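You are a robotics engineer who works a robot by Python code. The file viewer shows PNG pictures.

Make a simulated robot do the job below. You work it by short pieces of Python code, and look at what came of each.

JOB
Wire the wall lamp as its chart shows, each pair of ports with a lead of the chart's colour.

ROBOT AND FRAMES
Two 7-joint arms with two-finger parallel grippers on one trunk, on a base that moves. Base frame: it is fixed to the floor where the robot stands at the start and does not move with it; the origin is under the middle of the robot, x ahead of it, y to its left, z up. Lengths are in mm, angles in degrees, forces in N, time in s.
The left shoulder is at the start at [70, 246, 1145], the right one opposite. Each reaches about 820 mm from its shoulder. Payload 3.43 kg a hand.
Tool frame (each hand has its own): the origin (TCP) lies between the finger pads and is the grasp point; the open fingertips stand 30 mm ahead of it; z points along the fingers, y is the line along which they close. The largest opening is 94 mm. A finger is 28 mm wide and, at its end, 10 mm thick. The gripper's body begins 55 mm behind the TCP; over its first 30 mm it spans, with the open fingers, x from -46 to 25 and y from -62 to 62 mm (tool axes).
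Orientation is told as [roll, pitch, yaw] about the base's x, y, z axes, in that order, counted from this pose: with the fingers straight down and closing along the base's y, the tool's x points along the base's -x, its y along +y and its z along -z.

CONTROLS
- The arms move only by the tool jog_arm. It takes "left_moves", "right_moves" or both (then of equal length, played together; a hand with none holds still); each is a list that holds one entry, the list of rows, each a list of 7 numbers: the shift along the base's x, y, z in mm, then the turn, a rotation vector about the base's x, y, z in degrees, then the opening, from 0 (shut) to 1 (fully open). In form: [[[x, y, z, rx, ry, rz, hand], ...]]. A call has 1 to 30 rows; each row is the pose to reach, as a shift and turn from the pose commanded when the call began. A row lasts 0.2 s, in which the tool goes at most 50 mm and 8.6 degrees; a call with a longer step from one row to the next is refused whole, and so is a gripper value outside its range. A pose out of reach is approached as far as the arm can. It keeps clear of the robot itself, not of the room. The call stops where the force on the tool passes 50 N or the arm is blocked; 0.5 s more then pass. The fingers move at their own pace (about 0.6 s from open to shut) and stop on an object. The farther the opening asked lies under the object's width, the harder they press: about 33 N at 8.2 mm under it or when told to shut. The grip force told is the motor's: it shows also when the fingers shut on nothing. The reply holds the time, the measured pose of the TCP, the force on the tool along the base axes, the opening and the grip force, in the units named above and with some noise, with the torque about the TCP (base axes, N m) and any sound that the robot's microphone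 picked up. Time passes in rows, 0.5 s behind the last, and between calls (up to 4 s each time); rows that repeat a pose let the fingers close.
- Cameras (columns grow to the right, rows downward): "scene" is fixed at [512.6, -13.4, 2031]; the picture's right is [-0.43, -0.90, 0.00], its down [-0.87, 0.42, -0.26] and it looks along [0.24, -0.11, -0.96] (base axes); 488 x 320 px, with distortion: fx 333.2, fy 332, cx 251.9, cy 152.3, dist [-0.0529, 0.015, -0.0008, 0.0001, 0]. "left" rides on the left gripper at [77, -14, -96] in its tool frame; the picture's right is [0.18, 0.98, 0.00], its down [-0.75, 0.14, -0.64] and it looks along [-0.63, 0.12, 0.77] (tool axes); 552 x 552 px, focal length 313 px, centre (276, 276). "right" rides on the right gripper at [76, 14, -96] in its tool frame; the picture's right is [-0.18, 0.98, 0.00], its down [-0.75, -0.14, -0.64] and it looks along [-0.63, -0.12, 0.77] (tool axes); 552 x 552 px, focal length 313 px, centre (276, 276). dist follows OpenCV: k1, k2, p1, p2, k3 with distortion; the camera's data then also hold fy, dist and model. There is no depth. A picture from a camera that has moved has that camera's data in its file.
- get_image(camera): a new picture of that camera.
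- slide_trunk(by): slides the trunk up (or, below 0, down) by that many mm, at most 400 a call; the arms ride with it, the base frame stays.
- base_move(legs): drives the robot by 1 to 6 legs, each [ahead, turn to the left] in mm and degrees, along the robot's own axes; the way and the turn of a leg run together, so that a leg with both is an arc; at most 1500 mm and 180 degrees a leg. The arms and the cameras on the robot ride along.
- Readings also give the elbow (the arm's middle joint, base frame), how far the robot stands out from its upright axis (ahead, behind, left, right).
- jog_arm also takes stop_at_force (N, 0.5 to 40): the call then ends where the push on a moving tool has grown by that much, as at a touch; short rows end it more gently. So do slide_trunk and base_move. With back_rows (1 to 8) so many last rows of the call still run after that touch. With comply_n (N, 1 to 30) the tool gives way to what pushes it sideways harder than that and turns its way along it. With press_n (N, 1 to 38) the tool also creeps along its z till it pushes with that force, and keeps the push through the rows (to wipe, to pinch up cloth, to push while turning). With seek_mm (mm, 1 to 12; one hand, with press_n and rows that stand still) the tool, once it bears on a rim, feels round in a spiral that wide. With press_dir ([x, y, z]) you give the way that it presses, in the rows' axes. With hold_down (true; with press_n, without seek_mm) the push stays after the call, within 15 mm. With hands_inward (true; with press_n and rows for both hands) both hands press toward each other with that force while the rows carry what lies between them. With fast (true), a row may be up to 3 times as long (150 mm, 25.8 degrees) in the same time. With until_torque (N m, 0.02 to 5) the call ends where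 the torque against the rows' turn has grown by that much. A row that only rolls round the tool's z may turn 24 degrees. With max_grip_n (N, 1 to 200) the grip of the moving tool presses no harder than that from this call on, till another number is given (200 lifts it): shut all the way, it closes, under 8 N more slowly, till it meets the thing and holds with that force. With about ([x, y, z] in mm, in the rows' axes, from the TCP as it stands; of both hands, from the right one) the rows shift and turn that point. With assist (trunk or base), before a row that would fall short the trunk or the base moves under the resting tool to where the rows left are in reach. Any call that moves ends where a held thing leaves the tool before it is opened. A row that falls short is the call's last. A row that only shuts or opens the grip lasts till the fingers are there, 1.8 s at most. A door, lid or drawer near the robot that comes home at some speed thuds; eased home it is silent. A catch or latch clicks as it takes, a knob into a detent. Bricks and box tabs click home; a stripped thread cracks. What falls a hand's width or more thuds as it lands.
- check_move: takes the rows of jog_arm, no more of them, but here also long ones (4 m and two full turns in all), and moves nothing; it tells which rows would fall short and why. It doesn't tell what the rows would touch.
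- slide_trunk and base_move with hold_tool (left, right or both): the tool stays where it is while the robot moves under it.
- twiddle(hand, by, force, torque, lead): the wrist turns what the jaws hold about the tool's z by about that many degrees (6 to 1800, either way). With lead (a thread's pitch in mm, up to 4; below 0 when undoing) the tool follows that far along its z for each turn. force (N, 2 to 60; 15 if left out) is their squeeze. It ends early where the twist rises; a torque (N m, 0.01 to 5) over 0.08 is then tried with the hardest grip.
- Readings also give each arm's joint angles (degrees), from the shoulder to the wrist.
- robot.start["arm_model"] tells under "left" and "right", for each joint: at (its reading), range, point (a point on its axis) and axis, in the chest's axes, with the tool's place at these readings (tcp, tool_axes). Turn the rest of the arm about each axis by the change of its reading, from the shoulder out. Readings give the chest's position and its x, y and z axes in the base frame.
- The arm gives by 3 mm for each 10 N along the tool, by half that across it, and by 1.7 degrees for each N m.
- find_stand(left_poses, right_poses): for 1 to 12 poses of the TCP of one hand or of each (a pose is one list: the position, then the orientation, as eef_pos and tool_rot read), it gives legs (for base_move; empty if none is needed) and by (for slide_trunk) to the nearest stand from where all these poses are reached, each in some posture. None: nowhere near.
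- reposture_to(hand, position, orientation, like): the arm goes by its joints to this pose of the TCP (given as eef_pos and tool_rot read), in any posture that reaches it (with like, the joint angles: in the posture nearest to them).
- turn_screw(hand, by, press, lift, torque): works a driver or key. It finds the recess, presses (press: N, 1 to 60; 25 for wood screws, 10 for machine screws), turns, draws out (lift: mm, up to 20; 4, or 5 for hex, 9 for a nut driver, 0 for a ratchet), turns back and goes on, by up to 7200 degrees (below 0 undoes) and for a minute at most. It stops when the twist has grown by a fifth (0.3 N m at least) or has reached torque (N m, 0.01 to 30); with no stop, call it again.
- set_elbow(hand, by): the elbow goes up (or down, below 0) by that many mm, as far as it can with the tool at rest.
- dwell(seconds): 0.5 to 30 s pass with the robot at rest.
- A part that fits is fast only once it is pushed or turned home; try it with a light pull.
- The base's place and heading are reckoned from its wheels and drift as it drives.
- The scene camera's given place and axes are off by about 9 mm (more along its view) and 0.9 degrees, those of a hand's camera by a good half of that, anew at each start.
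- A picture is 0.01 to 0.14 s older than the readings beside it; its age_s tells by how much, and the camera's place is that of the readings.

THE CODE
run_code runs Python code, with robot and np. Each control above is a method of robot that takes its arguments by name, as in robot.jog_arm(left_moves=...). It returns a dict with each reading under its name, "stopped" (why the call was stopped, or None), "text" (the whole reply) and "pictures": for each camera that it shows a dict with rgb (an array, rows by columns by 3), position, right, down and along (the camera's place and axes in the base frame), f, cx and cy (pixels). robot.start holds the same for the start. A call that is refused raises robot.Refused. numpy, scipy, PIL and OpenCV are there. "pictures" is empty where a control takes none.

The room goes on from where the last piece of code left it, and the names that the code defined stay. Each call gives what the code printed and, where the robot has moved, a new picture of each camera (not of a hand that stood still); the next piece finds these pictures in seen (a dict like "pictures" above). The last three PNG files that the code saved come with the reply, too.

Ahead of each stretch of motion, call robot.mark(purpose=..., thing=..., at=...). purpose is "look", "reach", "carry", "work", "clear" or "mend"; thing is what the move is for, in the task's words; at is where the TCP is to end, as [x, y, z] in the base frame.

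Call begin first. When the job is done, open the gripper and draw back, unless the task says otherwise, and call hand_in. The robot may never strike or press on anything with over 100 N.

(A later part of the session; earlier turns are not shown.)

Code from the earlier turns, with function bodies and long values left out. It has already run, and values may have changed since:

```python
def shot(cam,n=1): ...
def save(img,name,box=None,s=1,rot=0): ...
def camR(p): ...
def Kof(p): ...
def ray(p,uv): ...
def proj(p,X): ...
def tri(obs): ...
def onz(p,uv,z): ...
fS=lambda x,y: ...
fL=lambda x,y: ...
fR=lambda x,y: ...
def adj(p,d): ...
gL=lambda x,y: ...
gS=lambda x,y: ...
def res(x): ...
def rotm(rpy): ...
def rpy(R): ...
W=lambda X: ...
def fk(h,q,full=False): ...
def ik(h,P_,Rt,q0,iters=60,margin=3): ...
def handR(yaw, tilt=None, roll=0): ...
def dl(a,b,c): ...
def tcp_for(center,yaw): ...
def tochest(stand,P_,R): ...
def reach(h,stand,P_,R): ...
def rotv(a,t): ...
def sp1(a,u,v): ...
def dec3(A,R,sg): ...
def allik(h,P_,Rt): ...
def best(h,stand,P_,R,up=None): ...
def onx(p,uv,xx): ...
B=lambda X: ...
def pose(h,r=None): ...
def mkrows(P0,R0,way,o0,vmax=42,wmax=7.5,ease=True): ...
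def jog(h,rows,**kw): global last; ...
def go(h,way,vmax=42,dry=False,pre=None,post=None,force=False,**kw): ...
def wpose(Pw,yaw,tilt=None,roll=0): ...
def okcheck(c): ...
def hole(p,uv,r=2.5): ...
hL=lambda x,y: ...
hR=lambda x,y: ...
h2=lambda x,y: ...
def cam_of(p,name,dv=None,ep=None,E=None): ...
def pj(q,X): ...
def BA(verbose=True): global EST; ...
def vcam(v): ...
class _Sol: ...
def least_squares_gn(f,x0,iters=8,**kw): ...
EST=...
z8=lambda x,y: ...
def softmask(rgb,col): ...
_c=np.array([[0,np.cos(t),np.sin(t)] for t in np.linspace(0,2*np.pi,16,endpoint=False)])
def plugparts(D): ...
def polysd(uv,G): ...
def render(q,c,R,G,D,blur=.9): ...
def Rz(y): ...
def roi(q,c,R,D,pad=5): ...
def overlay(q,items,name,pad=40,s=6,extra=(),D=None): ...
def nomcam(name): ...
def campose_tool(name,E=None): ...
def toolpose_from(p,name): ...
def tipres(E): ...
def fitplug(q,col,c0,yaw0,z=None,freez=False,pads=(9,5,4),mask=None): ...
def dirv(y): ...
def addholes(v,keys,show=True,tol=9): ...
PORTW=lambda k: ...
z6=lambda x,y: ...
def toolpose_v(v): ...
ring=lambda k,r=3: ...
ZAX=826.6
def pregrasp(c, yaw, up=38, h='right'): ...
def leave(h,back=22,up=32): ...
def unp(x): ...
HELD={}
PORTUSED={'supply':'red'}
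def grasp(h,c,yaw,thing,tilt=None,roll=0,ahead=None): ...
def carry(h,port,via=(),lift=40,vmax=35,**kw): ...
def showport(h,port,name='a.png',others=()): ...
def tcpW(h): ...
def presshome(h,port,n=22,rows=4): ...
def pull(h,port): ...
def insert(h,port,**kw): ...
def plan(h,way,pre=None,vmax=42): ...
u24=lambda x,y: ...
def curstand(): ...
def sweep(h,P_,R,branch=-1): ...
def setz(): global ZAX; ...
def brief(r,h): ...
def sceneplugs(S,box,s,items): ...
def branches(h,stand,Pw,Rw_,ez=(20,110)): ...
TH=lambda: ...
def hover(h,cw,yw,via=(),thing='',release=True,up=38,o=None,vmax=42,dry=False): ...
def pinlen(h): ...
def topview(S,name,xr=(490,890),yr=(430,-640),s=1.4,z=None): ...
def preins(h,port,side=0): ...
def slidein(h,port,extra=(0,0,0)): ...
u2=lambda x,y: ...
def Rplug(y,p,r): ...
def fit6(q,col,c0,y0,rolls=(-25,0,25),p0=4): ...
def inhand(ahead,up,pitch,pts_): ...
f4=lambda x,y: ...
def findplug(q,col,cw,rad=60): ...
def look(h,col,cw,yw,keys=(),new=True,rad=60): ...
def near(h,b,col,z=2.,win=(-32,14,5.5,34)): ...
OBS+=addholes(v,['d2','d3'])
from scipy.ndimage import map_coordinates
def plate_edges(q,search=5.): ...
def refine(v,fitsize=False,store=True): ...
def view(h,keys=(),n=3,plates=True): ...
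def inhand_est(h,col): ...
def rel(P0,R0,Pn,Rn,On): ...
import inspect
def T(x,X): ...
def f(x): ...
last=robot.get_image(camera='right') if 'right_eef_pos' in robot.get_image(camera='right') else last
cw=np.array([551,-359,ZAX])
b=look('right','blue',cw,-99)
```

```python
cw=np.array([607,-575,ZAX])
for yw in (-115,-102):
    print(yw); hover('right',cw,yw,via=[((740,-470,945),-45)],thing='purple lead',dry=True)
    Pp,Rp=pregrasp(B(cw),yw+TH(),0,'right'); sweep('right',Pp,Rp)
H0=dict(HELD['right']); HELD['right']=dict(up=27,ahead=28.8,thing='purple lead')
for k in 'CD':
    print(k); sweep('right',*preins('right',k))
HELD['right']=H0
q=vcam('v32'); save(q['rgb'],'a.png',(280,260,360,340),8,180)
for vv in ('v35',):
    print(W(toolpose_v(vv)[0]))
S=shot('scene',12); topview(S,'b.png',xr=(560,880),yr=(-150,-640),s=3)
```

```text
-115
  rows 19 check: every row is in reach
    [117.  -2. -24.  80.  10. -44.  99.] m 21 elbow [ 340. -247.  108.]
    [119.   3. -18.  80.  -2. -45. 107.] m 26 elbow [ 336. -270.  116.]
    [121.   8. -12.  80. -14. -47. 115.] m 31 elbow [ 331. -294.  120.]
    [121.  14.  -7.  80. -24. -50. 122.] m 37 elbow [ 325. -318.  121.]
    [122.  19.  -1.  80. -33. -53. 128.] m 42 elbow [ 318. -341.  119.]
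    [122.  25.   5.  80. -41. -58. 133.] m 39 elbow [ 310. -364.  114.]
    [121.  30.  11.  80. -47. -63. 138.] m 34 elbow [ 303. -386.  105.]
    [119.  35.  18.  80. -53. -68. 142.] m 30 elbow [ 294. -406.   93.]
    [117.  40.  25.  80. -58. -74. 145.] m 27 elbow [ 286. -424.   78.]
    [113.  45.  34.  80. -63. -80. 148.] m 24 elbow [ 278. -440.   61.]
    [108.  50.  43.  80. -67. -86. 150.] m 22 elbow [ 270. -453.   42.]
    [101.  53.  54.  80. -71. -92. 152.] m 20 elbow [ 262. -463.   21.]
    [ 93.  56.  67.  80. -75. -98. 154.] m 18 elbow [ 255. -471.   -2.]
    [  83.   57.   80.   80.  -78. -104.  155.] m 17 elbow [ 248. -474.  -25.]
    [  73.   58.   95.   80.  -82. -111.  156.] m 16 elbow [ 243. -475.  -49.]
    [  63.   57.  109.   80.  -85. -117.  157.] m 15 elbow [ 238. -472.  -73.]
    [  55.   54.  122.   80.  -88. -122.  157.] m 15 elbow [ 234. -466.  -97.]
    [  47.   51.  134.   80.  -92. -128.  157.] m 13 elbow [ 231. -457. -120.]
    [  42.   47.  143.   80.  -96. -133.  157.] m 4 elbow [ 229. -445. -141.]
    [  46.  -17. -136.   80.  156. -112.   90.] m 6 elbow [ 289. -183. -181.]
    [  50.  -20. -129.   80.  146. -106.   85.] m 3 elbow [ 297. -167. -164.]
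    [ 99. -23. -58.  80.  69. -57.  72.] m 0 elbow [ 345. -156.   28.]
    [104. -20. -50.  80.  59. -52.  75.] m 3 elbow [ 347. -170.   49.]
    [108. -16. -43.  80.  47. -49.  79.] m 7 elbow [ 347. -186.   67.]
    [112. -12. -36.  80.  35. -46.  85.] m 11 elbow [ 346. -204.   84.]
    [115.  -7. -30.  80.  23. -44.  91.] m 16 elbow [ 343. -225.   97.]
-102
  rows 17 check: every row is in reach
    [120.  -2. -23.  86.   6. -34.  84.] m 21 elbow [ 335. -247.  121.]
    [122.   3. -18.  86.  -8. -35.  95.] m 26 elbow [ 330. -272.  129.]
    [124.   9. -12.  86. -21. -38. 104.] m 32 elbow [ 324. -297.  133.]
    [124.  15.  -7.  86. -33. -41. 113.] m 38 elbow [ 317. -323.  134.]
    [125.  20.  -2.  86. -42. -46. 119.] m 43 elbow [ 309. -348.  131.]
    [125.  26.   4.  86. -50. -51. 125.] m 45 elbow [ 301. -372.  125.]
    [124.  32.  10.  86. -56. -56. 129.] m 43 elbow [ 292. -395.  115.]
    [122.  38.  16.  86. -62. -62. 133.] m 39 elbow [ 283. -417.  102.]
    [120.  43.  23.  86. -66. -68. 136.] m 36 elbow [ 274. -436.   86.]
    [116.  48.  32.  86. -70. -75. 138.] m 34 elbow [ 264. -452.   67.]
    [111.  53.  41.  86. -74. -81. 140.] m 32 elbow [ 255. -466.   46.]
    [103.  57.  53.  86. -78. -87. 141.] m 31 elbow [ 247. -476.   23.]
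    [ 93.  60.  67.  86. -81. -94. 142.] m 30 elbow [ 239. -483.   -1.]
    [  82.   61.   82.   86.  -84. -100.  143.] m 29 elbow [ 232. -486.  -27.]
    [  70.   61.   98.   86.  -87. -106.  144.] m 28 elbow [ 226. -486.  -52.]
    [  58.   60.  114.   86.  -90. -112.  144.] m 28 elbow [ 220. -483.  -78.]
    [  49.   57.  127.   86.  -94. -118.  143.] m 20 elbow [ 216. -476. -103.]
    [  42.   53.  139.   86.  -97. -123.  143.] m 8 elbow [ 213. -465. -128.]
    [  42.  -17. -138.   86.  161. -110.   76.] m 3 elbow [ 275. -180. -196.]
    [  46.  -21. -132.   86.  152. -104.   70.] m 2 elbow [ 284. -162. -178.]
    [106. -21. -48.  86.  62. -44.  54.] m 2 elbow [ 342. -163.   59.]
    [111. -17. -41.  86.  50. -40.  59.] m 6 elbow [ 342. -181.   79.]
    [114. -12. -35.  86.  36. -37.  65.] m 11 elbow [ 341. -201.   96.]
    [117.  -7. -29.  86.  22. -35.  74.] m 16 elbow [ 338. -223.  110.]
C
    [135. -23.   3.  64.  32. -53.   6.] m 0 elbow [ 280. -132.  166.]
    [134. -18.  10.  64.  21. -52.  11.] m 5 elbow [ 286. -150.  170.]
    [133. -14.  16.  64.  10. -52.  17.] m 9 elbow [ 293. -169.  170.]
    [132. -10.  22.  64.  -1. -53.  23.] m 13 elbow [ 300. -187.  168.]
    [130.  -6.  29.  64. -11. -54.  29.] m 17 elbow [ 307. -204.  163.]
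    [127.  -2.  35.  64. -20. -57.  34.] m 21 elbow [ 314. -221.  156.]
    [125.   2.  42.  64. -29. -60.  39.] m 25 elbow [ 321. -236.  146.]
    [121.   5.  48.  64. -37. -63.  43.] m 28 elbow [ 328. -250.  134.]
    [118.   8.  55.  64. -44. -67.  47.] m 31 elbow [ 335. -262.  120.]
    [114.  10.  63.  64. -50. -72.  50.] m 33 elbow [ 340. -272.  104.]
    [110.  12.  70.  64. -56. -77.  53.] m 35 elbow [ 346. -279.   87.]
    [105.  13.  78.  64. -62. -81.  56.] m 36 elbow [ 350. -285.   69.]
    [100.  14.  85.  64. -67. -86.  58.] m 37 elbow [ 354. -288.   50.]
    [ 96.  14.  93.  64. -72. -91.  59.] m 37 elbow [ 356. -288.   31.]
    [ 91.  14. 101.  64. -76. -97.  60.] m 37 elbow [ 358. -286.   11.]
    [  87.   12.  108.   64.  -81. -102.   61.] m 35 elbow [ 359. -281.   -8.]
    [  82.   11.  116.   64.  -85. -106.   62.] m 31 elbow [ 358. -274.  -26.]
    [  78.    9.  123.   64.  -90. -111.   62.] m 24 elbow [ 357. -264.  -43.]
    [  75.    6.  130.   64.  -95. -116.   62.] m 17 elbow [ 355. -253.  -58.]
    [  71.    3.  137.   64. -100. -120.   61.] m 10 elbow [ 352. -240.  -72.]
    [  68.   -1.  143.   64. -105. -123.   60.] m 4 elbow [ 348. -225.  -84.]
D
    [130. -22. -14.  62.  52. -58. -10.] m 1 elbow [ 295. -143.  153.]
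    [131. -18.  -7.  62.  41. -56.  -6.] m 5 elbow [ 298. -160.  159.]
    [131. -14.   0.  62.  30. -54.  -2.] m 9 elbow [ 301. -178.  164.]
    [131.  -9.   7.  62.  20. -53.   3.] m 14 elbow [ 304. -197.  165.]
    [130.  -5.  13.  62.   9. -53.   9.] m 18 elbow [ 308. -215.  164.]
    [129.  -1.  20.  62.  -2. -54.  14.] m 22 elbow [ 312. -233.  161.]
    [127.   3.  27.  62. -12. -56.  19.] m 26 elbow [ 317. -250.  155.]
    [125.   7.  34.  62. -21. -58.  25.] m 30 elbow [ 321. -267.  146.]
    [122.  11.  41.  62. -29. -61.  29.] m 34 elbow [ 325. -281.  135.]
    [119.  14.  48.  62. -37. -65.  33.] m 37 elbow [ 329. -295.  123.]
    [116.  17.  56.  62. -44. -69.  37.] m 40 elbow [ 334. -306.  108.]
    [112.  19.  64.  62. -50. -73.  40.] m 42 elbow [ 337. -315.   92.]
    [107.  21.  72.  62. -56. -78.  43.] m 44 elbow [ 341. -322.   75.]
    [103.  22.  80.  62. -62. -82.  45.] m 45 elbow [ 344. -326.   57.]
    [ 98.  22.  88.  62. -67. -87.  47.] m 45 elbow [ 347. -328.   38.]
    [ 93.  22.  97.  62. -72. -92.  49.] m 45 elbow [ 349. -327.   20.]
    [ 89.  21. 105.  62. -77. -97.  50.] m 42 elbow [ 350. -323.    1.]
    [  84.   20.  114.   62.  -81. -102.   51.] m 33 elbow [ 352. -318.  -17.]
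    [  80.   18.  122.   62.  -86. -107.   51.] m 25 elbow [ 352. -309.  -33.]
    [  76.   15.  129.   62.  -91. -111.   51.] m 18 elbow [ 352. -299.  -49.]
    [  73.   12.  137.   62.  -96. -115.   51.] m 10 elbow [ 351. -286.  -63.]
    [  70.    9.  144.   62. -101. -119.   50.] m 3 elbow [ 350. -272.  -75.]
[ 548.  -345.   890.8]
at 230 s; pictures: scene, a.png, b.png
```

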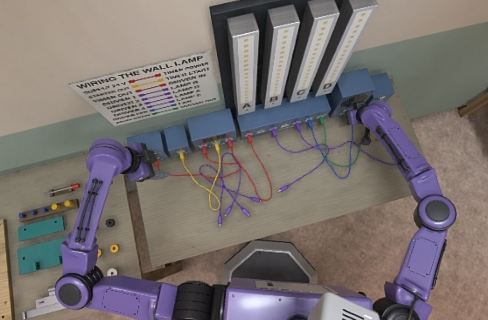

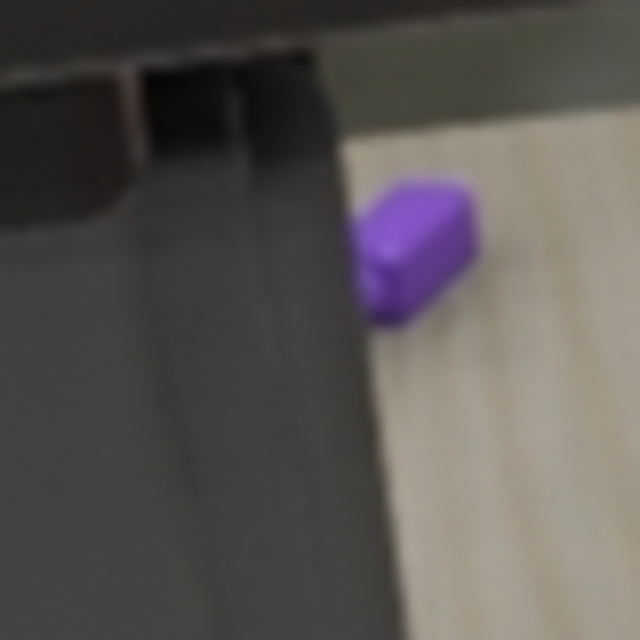

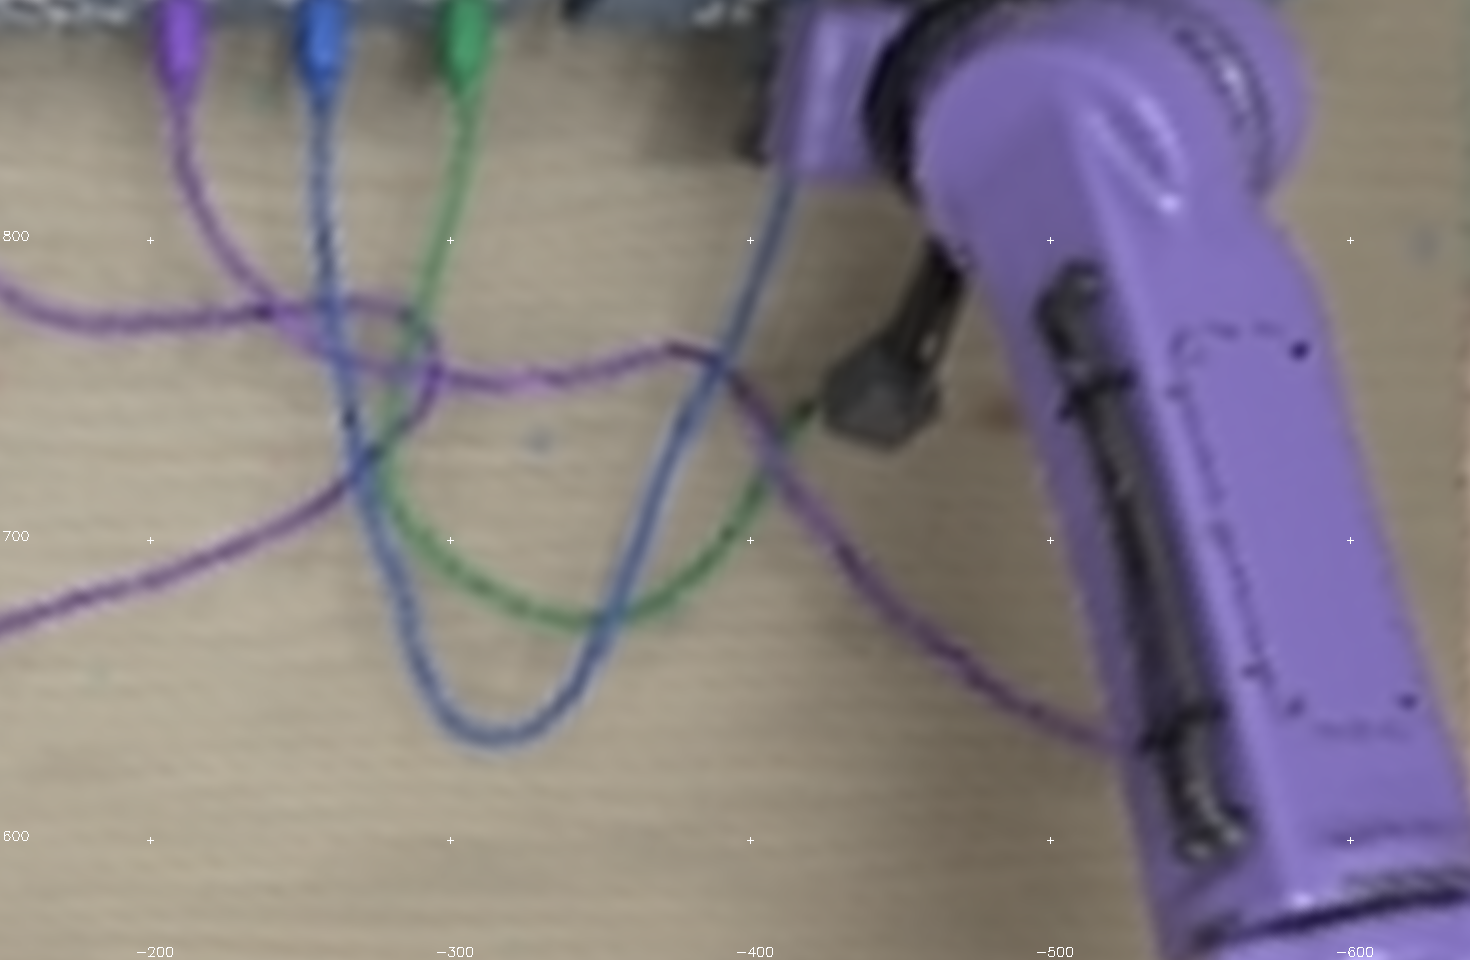

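```python
r=hover('right',cw,-112,via=[((745,-460,945),-42)],thing='purple lead')
b=look('right','purple',cw,-113)
topview(shot('scene',12),'c.png',xr=(560,880),yr=(-50,-640),s=2.5)
```

```text
rows 18 check: every row is in reach
  t 234.6  | W [ 610.5 -563.8  893.4] F [ 0.  -0.7  0.2] open 24.9 grip 0.0 q [118.  48.  36.  83. -63. -85. 146.]
  few plate edges 0
  view v38 TCP W [ 611.2 -563.9  892.6] rpy [   0.1  -23.  -122.2]
  plug W [ 606.4 -570.3  826.1] yaw -115.9 rms 0.091
at 235 s; pictures: scene, right, a.png, b.png, c.png
```

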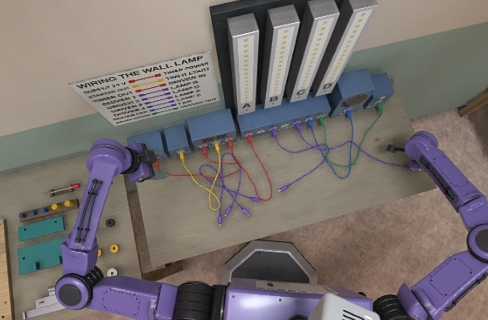

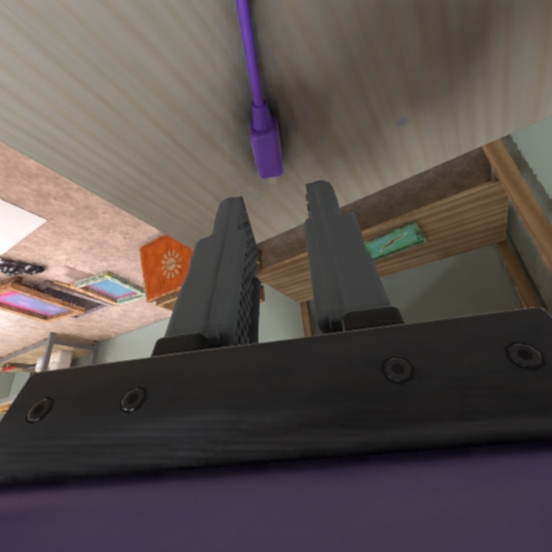

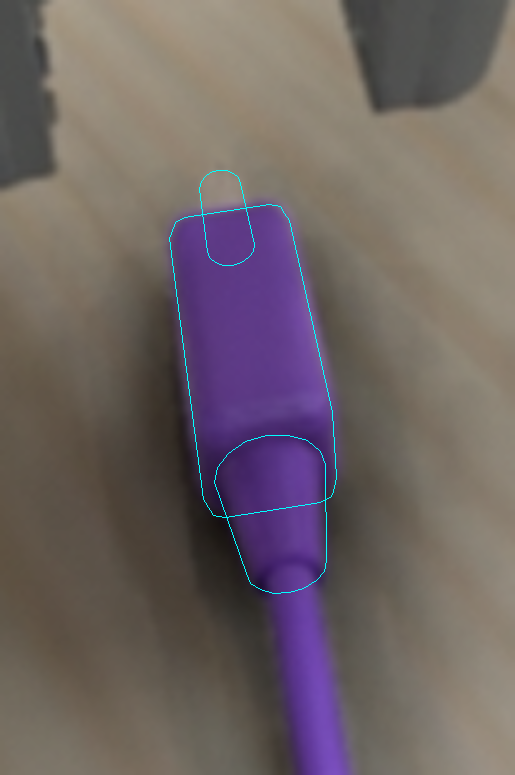

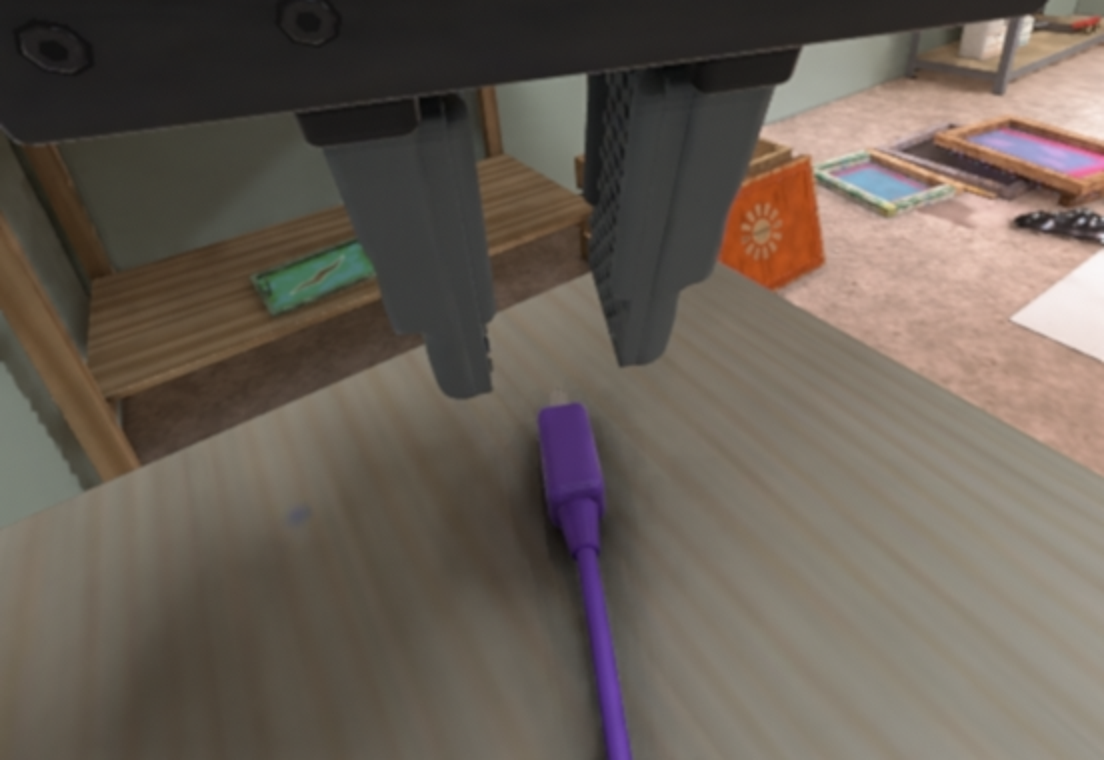

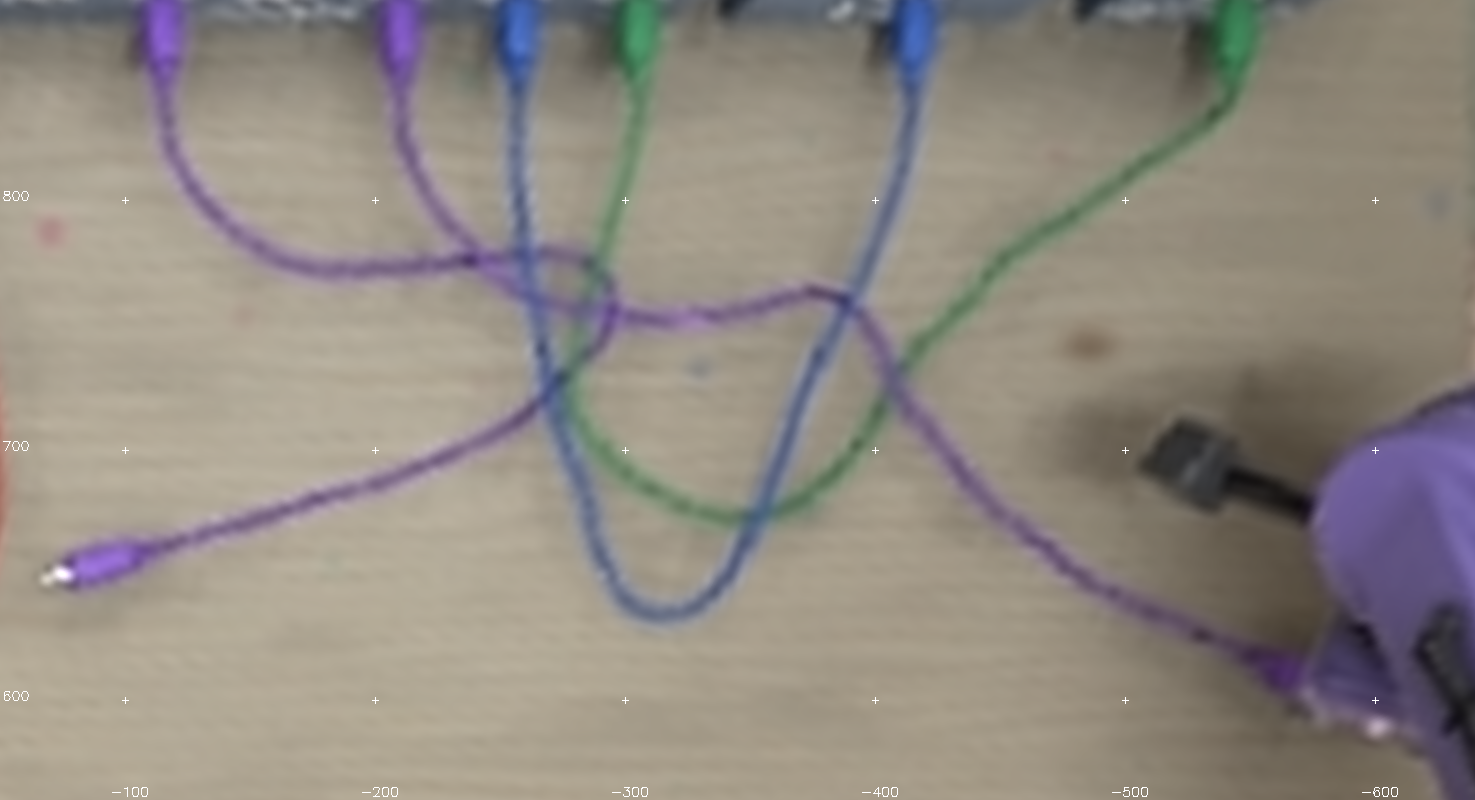

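```python
if grasp('right',b[0],b[1],'purple lead'):
    h='right'; P0,R0=pose(h); tgt=wpose((790,-228,1040),-4)
    robot.mark(purpose='carry',thing='purple lead to LAMP C',at=preins(h,'C')[0].tolist())
    r=go(h,[(P0+[0,0,40]+R0[:,2]*[-12,-12,0],R0,0),(*wpose((650,-450,960),-72),0),(*wpose((705,-320,1020),-30),0),(*tgt,0)],vmax=33)
    v=view(h,plates=False); q=vcam(v)
    for k in 'ABCD': print(k,pj(q,EST['X'][k])[0])
    save(q['rgb'],'a.png',(0,0,552,380),2.5,180); S=shot('scene',6); save(S['rgb'],'b.png',(240,70,440,230),6)
    inhand_est(h,'purple')
```

```text
descend [  3.2   6.8 -39.2] [ 0.1  0.1 -3.8]
  t 236.3  | W [ 612.4 -554.9  852.1] F [ 0.3 -0.4 -0.6] open 12.1 grip 32.7 q [112.  45.  36.  81. -64. -82. 150.]
  held {'up': np.float64(26.981433705828522), 'ahead': 28.8, 'thing': 'purple lead'} z read 852.5
  rows 18 check: every row is in reach
  t 240.5  | W [ 791.2 -228.4 1043.2] F [ 0.2  0.2 -0.3] open 12.1 grip 32.7 q [114.  26.  70.  86. -61. -78.  66.]
  view v39 TCP W [ 791.1 -227.9 1042. ] rpy [ -0.1 -22.7 -14.2]
A [652.2 239.5]
B [491.1 267.1]
C [354.5 290.5]
D [237.3 310.6]
  front edge row 252.9 model 249.7
at 240 s; pictures: scene, right, a.png, b.png
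```

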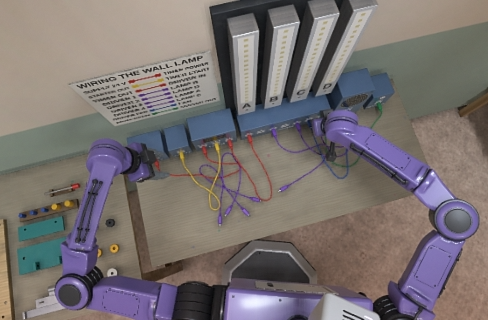

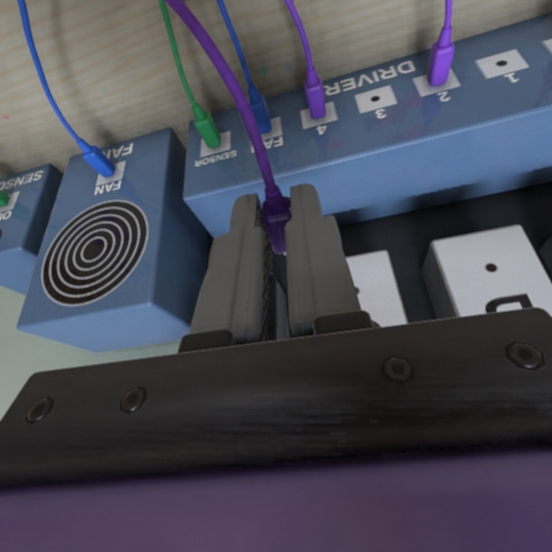

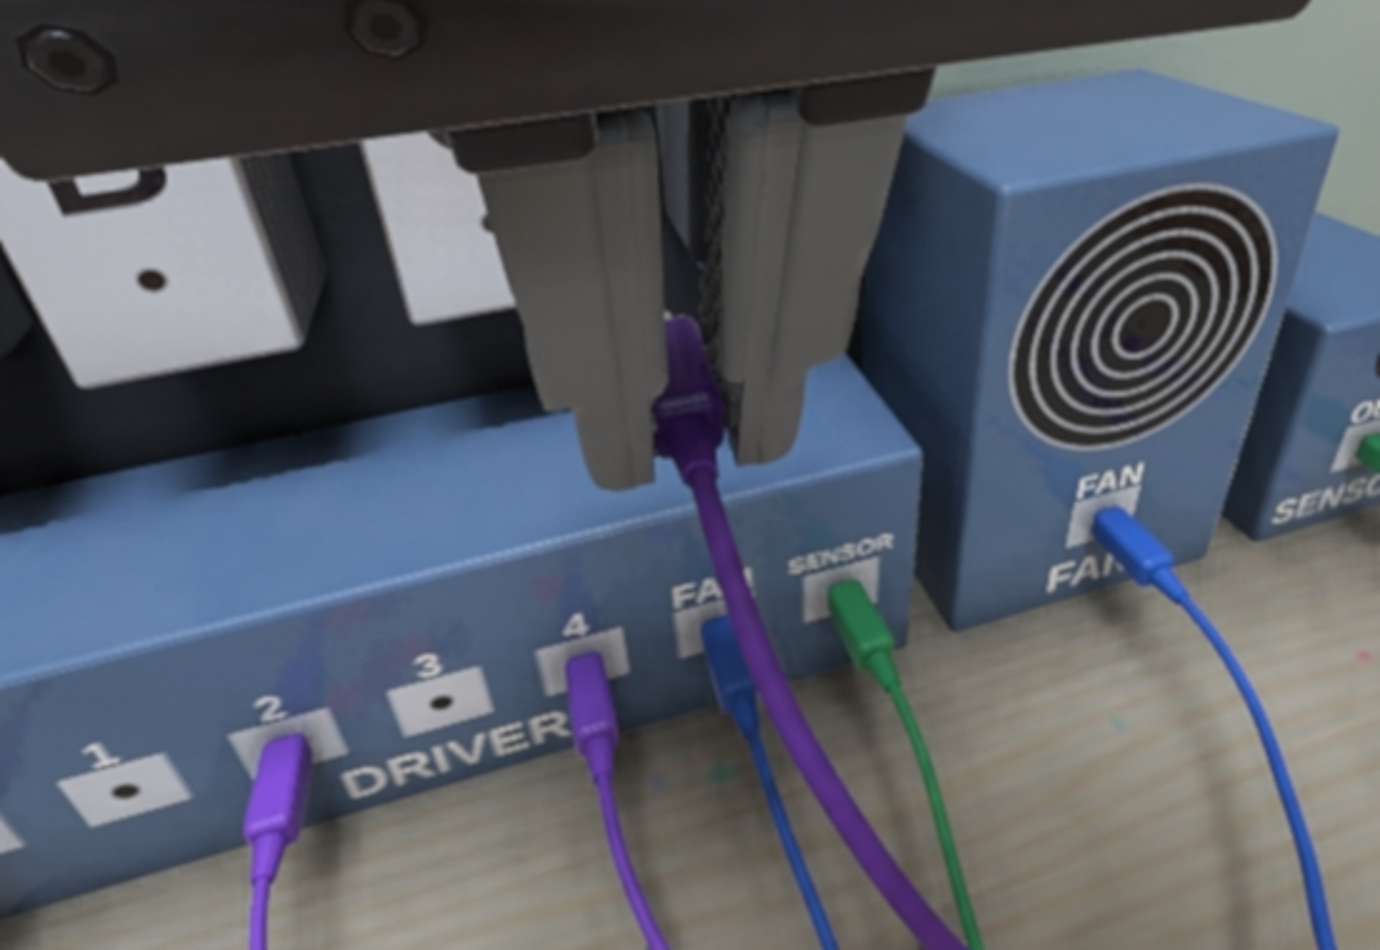

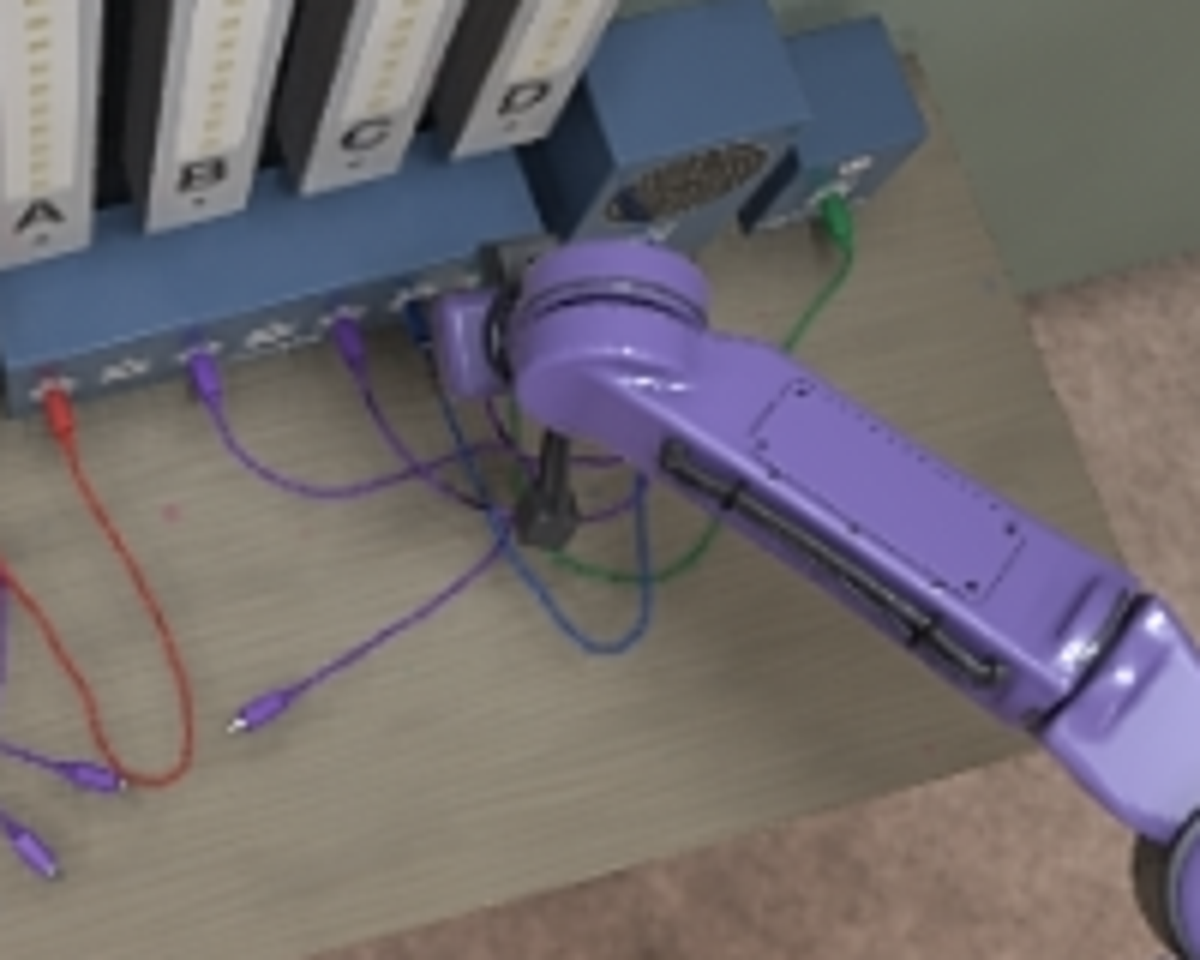

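```python
h='right'; HELD[h]['ahead']=30.0; HELD[h]['up']=25.9
v=view(h,n=6); q=vcam(v)
for k,rad in (('d1',5),('d3',5),('B',7.5)):
    u0=pj(q,EST['X'][k])[0]; u=hole(q,u0,rad); print(k,u0,u,u-u0)
uB=hole(q,pj(q,EST['X']['B'])[0],7.5)
def onx(q,uv,x):
    d=camR(q)@np.array([(uv[0]-q['cx'])/q['f'],(uv[1]-q['cy'])/q['f'],1]); o=W(q['position']); d=W(d); return o+d*(x-o[0])/d[0]
print('B on plane',onx(q,uB,909.1),PORTW('B')); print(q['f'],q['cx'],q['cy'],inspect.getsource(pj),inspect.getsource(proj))
save(q['rgb'],'a.png',(330,210,552,330),6,180)
```

```text
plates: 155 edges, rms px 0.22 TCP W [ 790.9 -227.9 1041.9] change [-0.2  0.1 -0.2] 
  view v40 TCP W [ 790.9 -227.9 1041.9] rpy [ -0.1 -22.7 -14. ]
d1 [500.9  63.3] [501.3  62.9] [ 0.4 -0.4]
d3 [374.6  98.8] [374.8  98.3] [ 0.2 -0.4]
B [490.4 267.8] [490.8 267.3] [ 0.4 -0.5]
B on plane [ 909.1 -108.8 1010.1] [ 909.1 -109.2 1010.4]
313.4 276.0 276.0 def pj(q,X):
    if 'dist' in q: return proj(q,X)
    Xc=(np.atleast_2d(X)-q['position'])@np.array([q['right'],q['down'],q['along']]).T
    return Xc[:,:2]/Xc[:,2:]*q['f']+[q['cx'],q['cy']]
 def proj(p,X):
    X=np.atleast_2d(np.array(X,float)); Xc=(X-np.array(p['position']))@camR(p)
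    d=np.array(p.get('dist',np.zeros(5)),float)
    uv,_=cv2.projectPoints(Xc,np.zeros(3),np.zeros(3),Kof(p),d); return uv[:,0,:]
at 240 s; pictures: a.png
```

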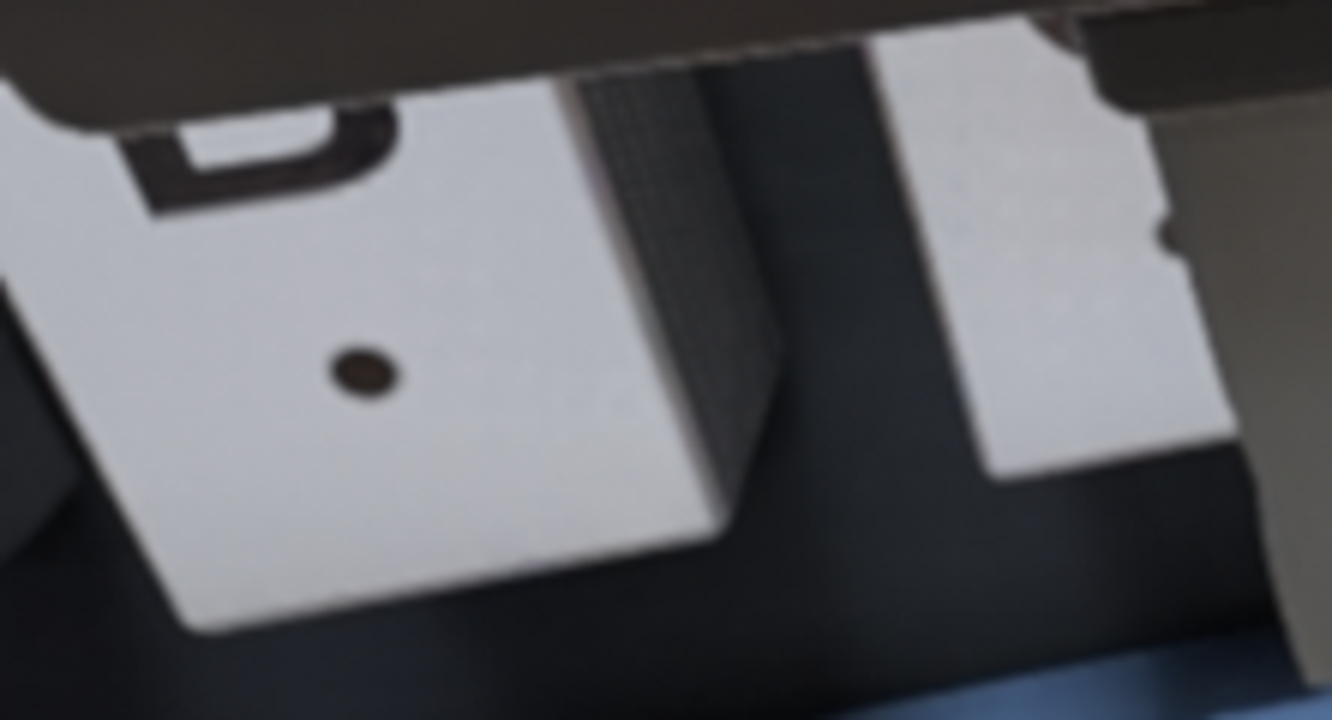

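```python
def lampview(h,port,n=5):
    """register a view by the plates and the lamp holes that show"""
    v=view(h,n=n); q=vcam(v); got=[]
    for k in ('A','B','C','D','d1','d3'):
        if k in PORTUSED or k==port: continue
        u0=pj(q,EST['X'][k])[0]; dep=(EST['X'][k]-q['position'])@q['along']
        if u0.min()<12 or u0.max()>540: continue
        rad=max(3,4.3*313/dep*(1+np.sum((u0-276)**2)/313**2)**.5)
        g=q['rgb'].mean(2); ring=map_coordinates(g,(u0+rad*1.15*_c[:,1:3]).T[::-1],order=1) if _c.shape[1]==3 else None
        try: u=hole(q,u0,rad)
        except Exception: continue
        good=ring.min()>100 and g[int(round(u[1])),int(round(u[0]))]<0.6*ring.min() and np.linalg.norm(u-u0)<5
        print('  ',k,'pred',u0,'seen',u,'diff',u-u0,'ring',ring.min().round(),'used' if good else 'not used')
        if good: got.append((v,k,u,.2))
    if got: OBS.extend(got); refine(v)
    return v
print(_c[:3],_c.shape,PORTUSED)
tgt=preins(h,'C',4); robot.mark(purpose='carry',thing='purple lead to LAMP C',at=tgt[0].tolist())
r=go(h,[(*tgt,0)],vmax=25)
v=lampview(h,'C'); showport(h,'C'); inhand_est(h,'purple')
```

```text
[[0.  1.  0. ]
 [0.  0.9 0.4]
 [0.  0.7 0.7]] (16, 3) {'supply': 'red', 'tpower': 'red lead', 'tout': 'second red lead', 'din': 'second red lead', 'sensor': 'green lead', 'dsense': 'green lead', 'tstart': 'yellow lead', 'starter': 'yellow lead', 'd2': 'purple lead', 'd4': 'purple lead', 'dfan': 'blue lead', 'fan': 'blue lead'}
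  rows 4 check: every row is in reach
  t 241.7  | W [ 856.4 -196.1 1035. ] F [ 0.2 -0.2 -0.8] open 12.0 grip 32.7 q [108.  12.  73.  65. -59. -78.  55.]
  plates: 78 edges, rms px 0.18 TCP W [ 853.9 -195.5 1035.5] change [-1.8  0.1 -0. ] 
  view v41 TCP W [ 853.9 -195.5 1035.5] rpy [ -0. -23. -10.]
   B pred [456.  241.5] seen [456.7 240.7] diff [ 0.7 -0.9] ring 184.0 used
   D pred [138.  291.5] seen [137.9 291.3] diff [-0.2 -0.2] ring 171.0 used
   d3 pred [325.1  33. ] seen [325.2  32.4] diff [ 0.1 -0.6] ring 141.0 used
  plates: 79 edges, rms px 0.2 TCP W [ 854.4 -195.8 1035.7] change [ 0.5 -0.3  0.2] 
  port - plug shoulder (W): [24.8 -3.2  0.6]
  front edge row 252.2 model 252.9
at 242 s; pictures: scene, right, a.png
```

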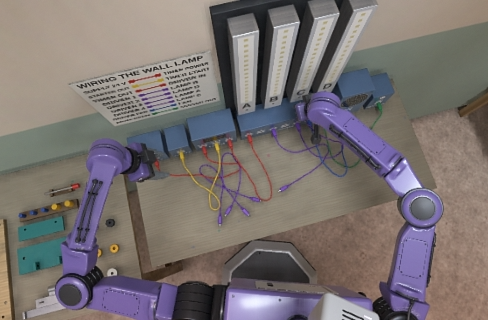

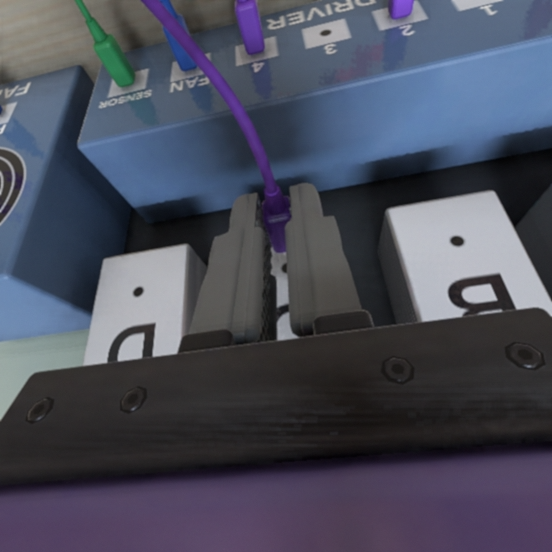

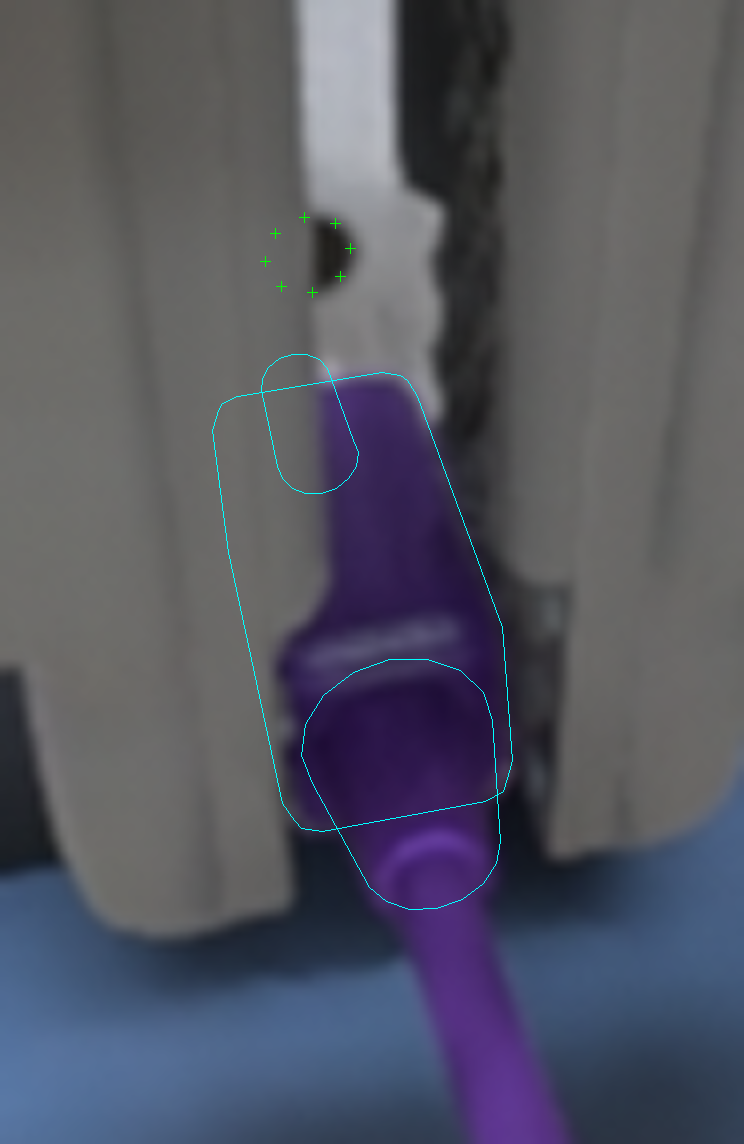

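```python
HELD[h]['ahead']=29.5; HELD[h]['up']=26.6
ok=insert(h,'C')
v=lampview(h,'C'); showport(h,'C'); topview(shot('scene',6),'b.png')
```

```text
t 244.1  | W [ 874.3 -199.4 1034.3] F [-6.1 -0.1  2.4] open 12.0 grip 33.1 q [106.   8.  73.  56. -57. -79.  50.]
  from home [-5.5  0.4 -1.2]
  t 245.3  | W [ 879.2 -198.4 1036.3] F [-9.5  0.1  2.1] open 12.0 grip 33.2 q [105.   6.  73.  53. -56. -80.  49.]
   > heard: snap
  from home [-1.1  1.1 -0.7]
  t 246.8 STOP stopped in row 5 (right hand): the force on the tool changed by as much as was asked; the comma | W [ 879.1 -198.4 1036. ] F [-0.3  0.5  1.1] open 12.0 grip 33.5 q [106.   7.  73.  54. -57. -79.  50.]
  after pull: moved [0.8 0.  0.2] F [-0.3  0.5  1.1]
HOLDS
  few plate edges 5
  view v42 TCP W [ 879.3 -198.  1035.7] rpy [  0.1 -23.2 -10.2]
   B pred [480.1 209.4] seen [480.8 210.9] diff [0.7 1.5] ring 183.0 used
   D pred [114.9 271.6] seen [117.9 272.4] diff [3.  0.7] ring 158.0 used
  few plate edges 5
  port - plug shoulder (W): [ 0.2 -1.   1.1]
at 247 s; pictures: scene, right, a.png, b.png
```

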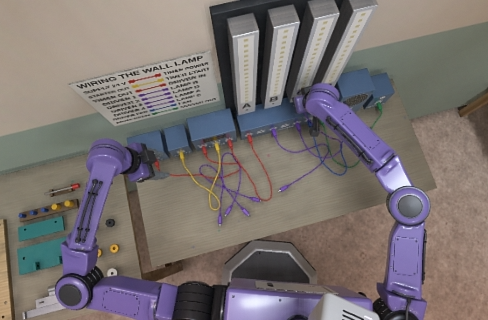

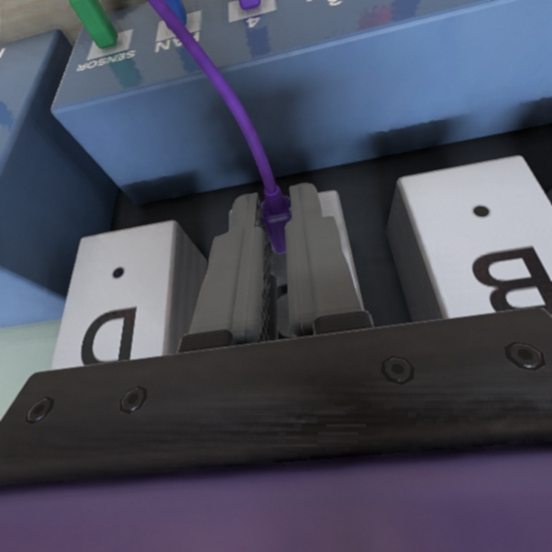

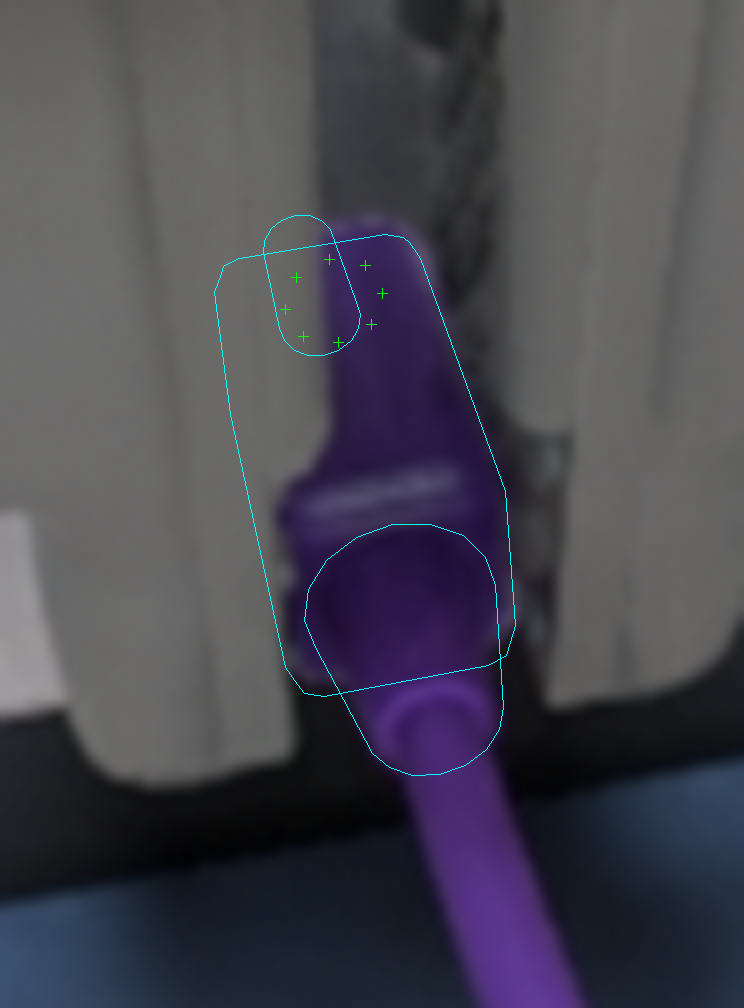

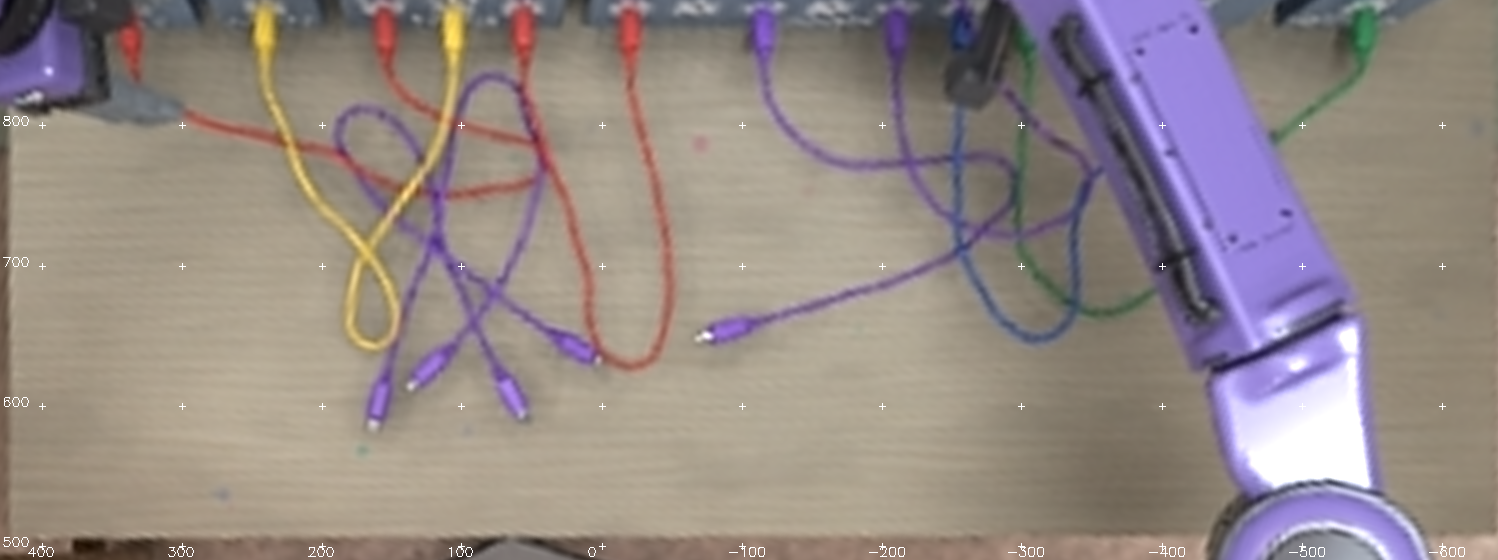

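```python
cw=np.array([654,-91,ZAX]); yw=105
via=[((775,-160,1055),35),((680,-118,965),88)]
hover('right',cw,yw,via=via,thing='purple lead',dry=True)
Pp,Rp=pregrasp(B(cw),yw+TH(),0,'right'); sweep('right',Pp,Rp)
print(last['right_elbow'],last['right_joint angles'])
topview(shot('scene',12),'a.png',xr=(560,880),yr=(50,-440),s=3)
```

```text
rows 17 check: every row is in reach
    [ 131.  -22.   12.   95.   55.  -52. -119.] m 1 elbow [ 290. -130.  152.]
    [ 129.  -16.   17.   95.   43.  -48. -113.] m 7 elbow [ 301. -157.  152.]
    [ 127.  -10.   21.   95.   30.  -45. -106.] m 13 elbow [ 312. -184.  149.]
    [125.  -5.  26.  95.  17. -44. -98.] m 18 elbow [ 322. -210.  141.]
    [122.   1.  31.  95.   4. -44. -89.] m 24 elbow [ 330. -236.  130.]
    [118.   6.  36.  95.  -8. -45. -80.] m 29 elbow [ 337. -260.  116.]
    [114.  11.  42.  95. -19. -48. -71.] m 34 elbow [ 342. -283.   98.]
    [110.  16.  48.  95. -28. -52. -64.] m 39 elbow [ 345. -303.   77.]
    [105.  20.  54.  95. -36. -57. -57.] m 43 elbow [ 346. -320.   54.]
    [ 99.  23.  61.  95. -43. -62. -52.] m 46 elbow [ 346. -335.   29.]
    [ 93.  26.  69.  95. -48. -68. -47.] m 49 elbow [ 343. -346.    2.]
    [ 86.  27.  77.  95. -53. -75. -42.] m 49 elbow [ 339. -354.  -26.]
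    [ 79.  28.  85.  95. -57. -81. -39.] m 49 elbow [ 333. -358.  -54.]
    [ 72.  29.  93.  95. -60. -88. -35.] m 49 elbow [ 326. -358.  -82.]
    [ 65.  28. 102.  95. -63. -95. -32.] m 45 elbow [ 316. -355. -109.]
    [  58.   26.  110.   95.  -66. -103.  -30.] m 37 elbow [ 306. -348. -136.]
    [  52.   24.  117.   95.  -68. -110.  -27.] m 30 elbow [ 295. -338. -160.]
    [  46.   20.  124.   95.  -70. -118.  -25.] m 23 elbow [ 283. -324. -183.]
    [  41.   17.  131.   95.  -71. -126.  -22.] m 16 elbow [ 270. -307. -203.]
    [  36.   12.  137.   95.  -72. -134.  -19.] m 10 elbow [ 256. -287. -220.]
    [  32.    7.  143.   95.  -73. -142.  -17.] m 4 elbow [ 243. -265. -233.]
[425.8, -395.4, 1211.5] [106.0, 7.1, 72.9, 54.4, -56.6, -78.6, 49.6]
at 247 s; pictures: scene, a.png
```

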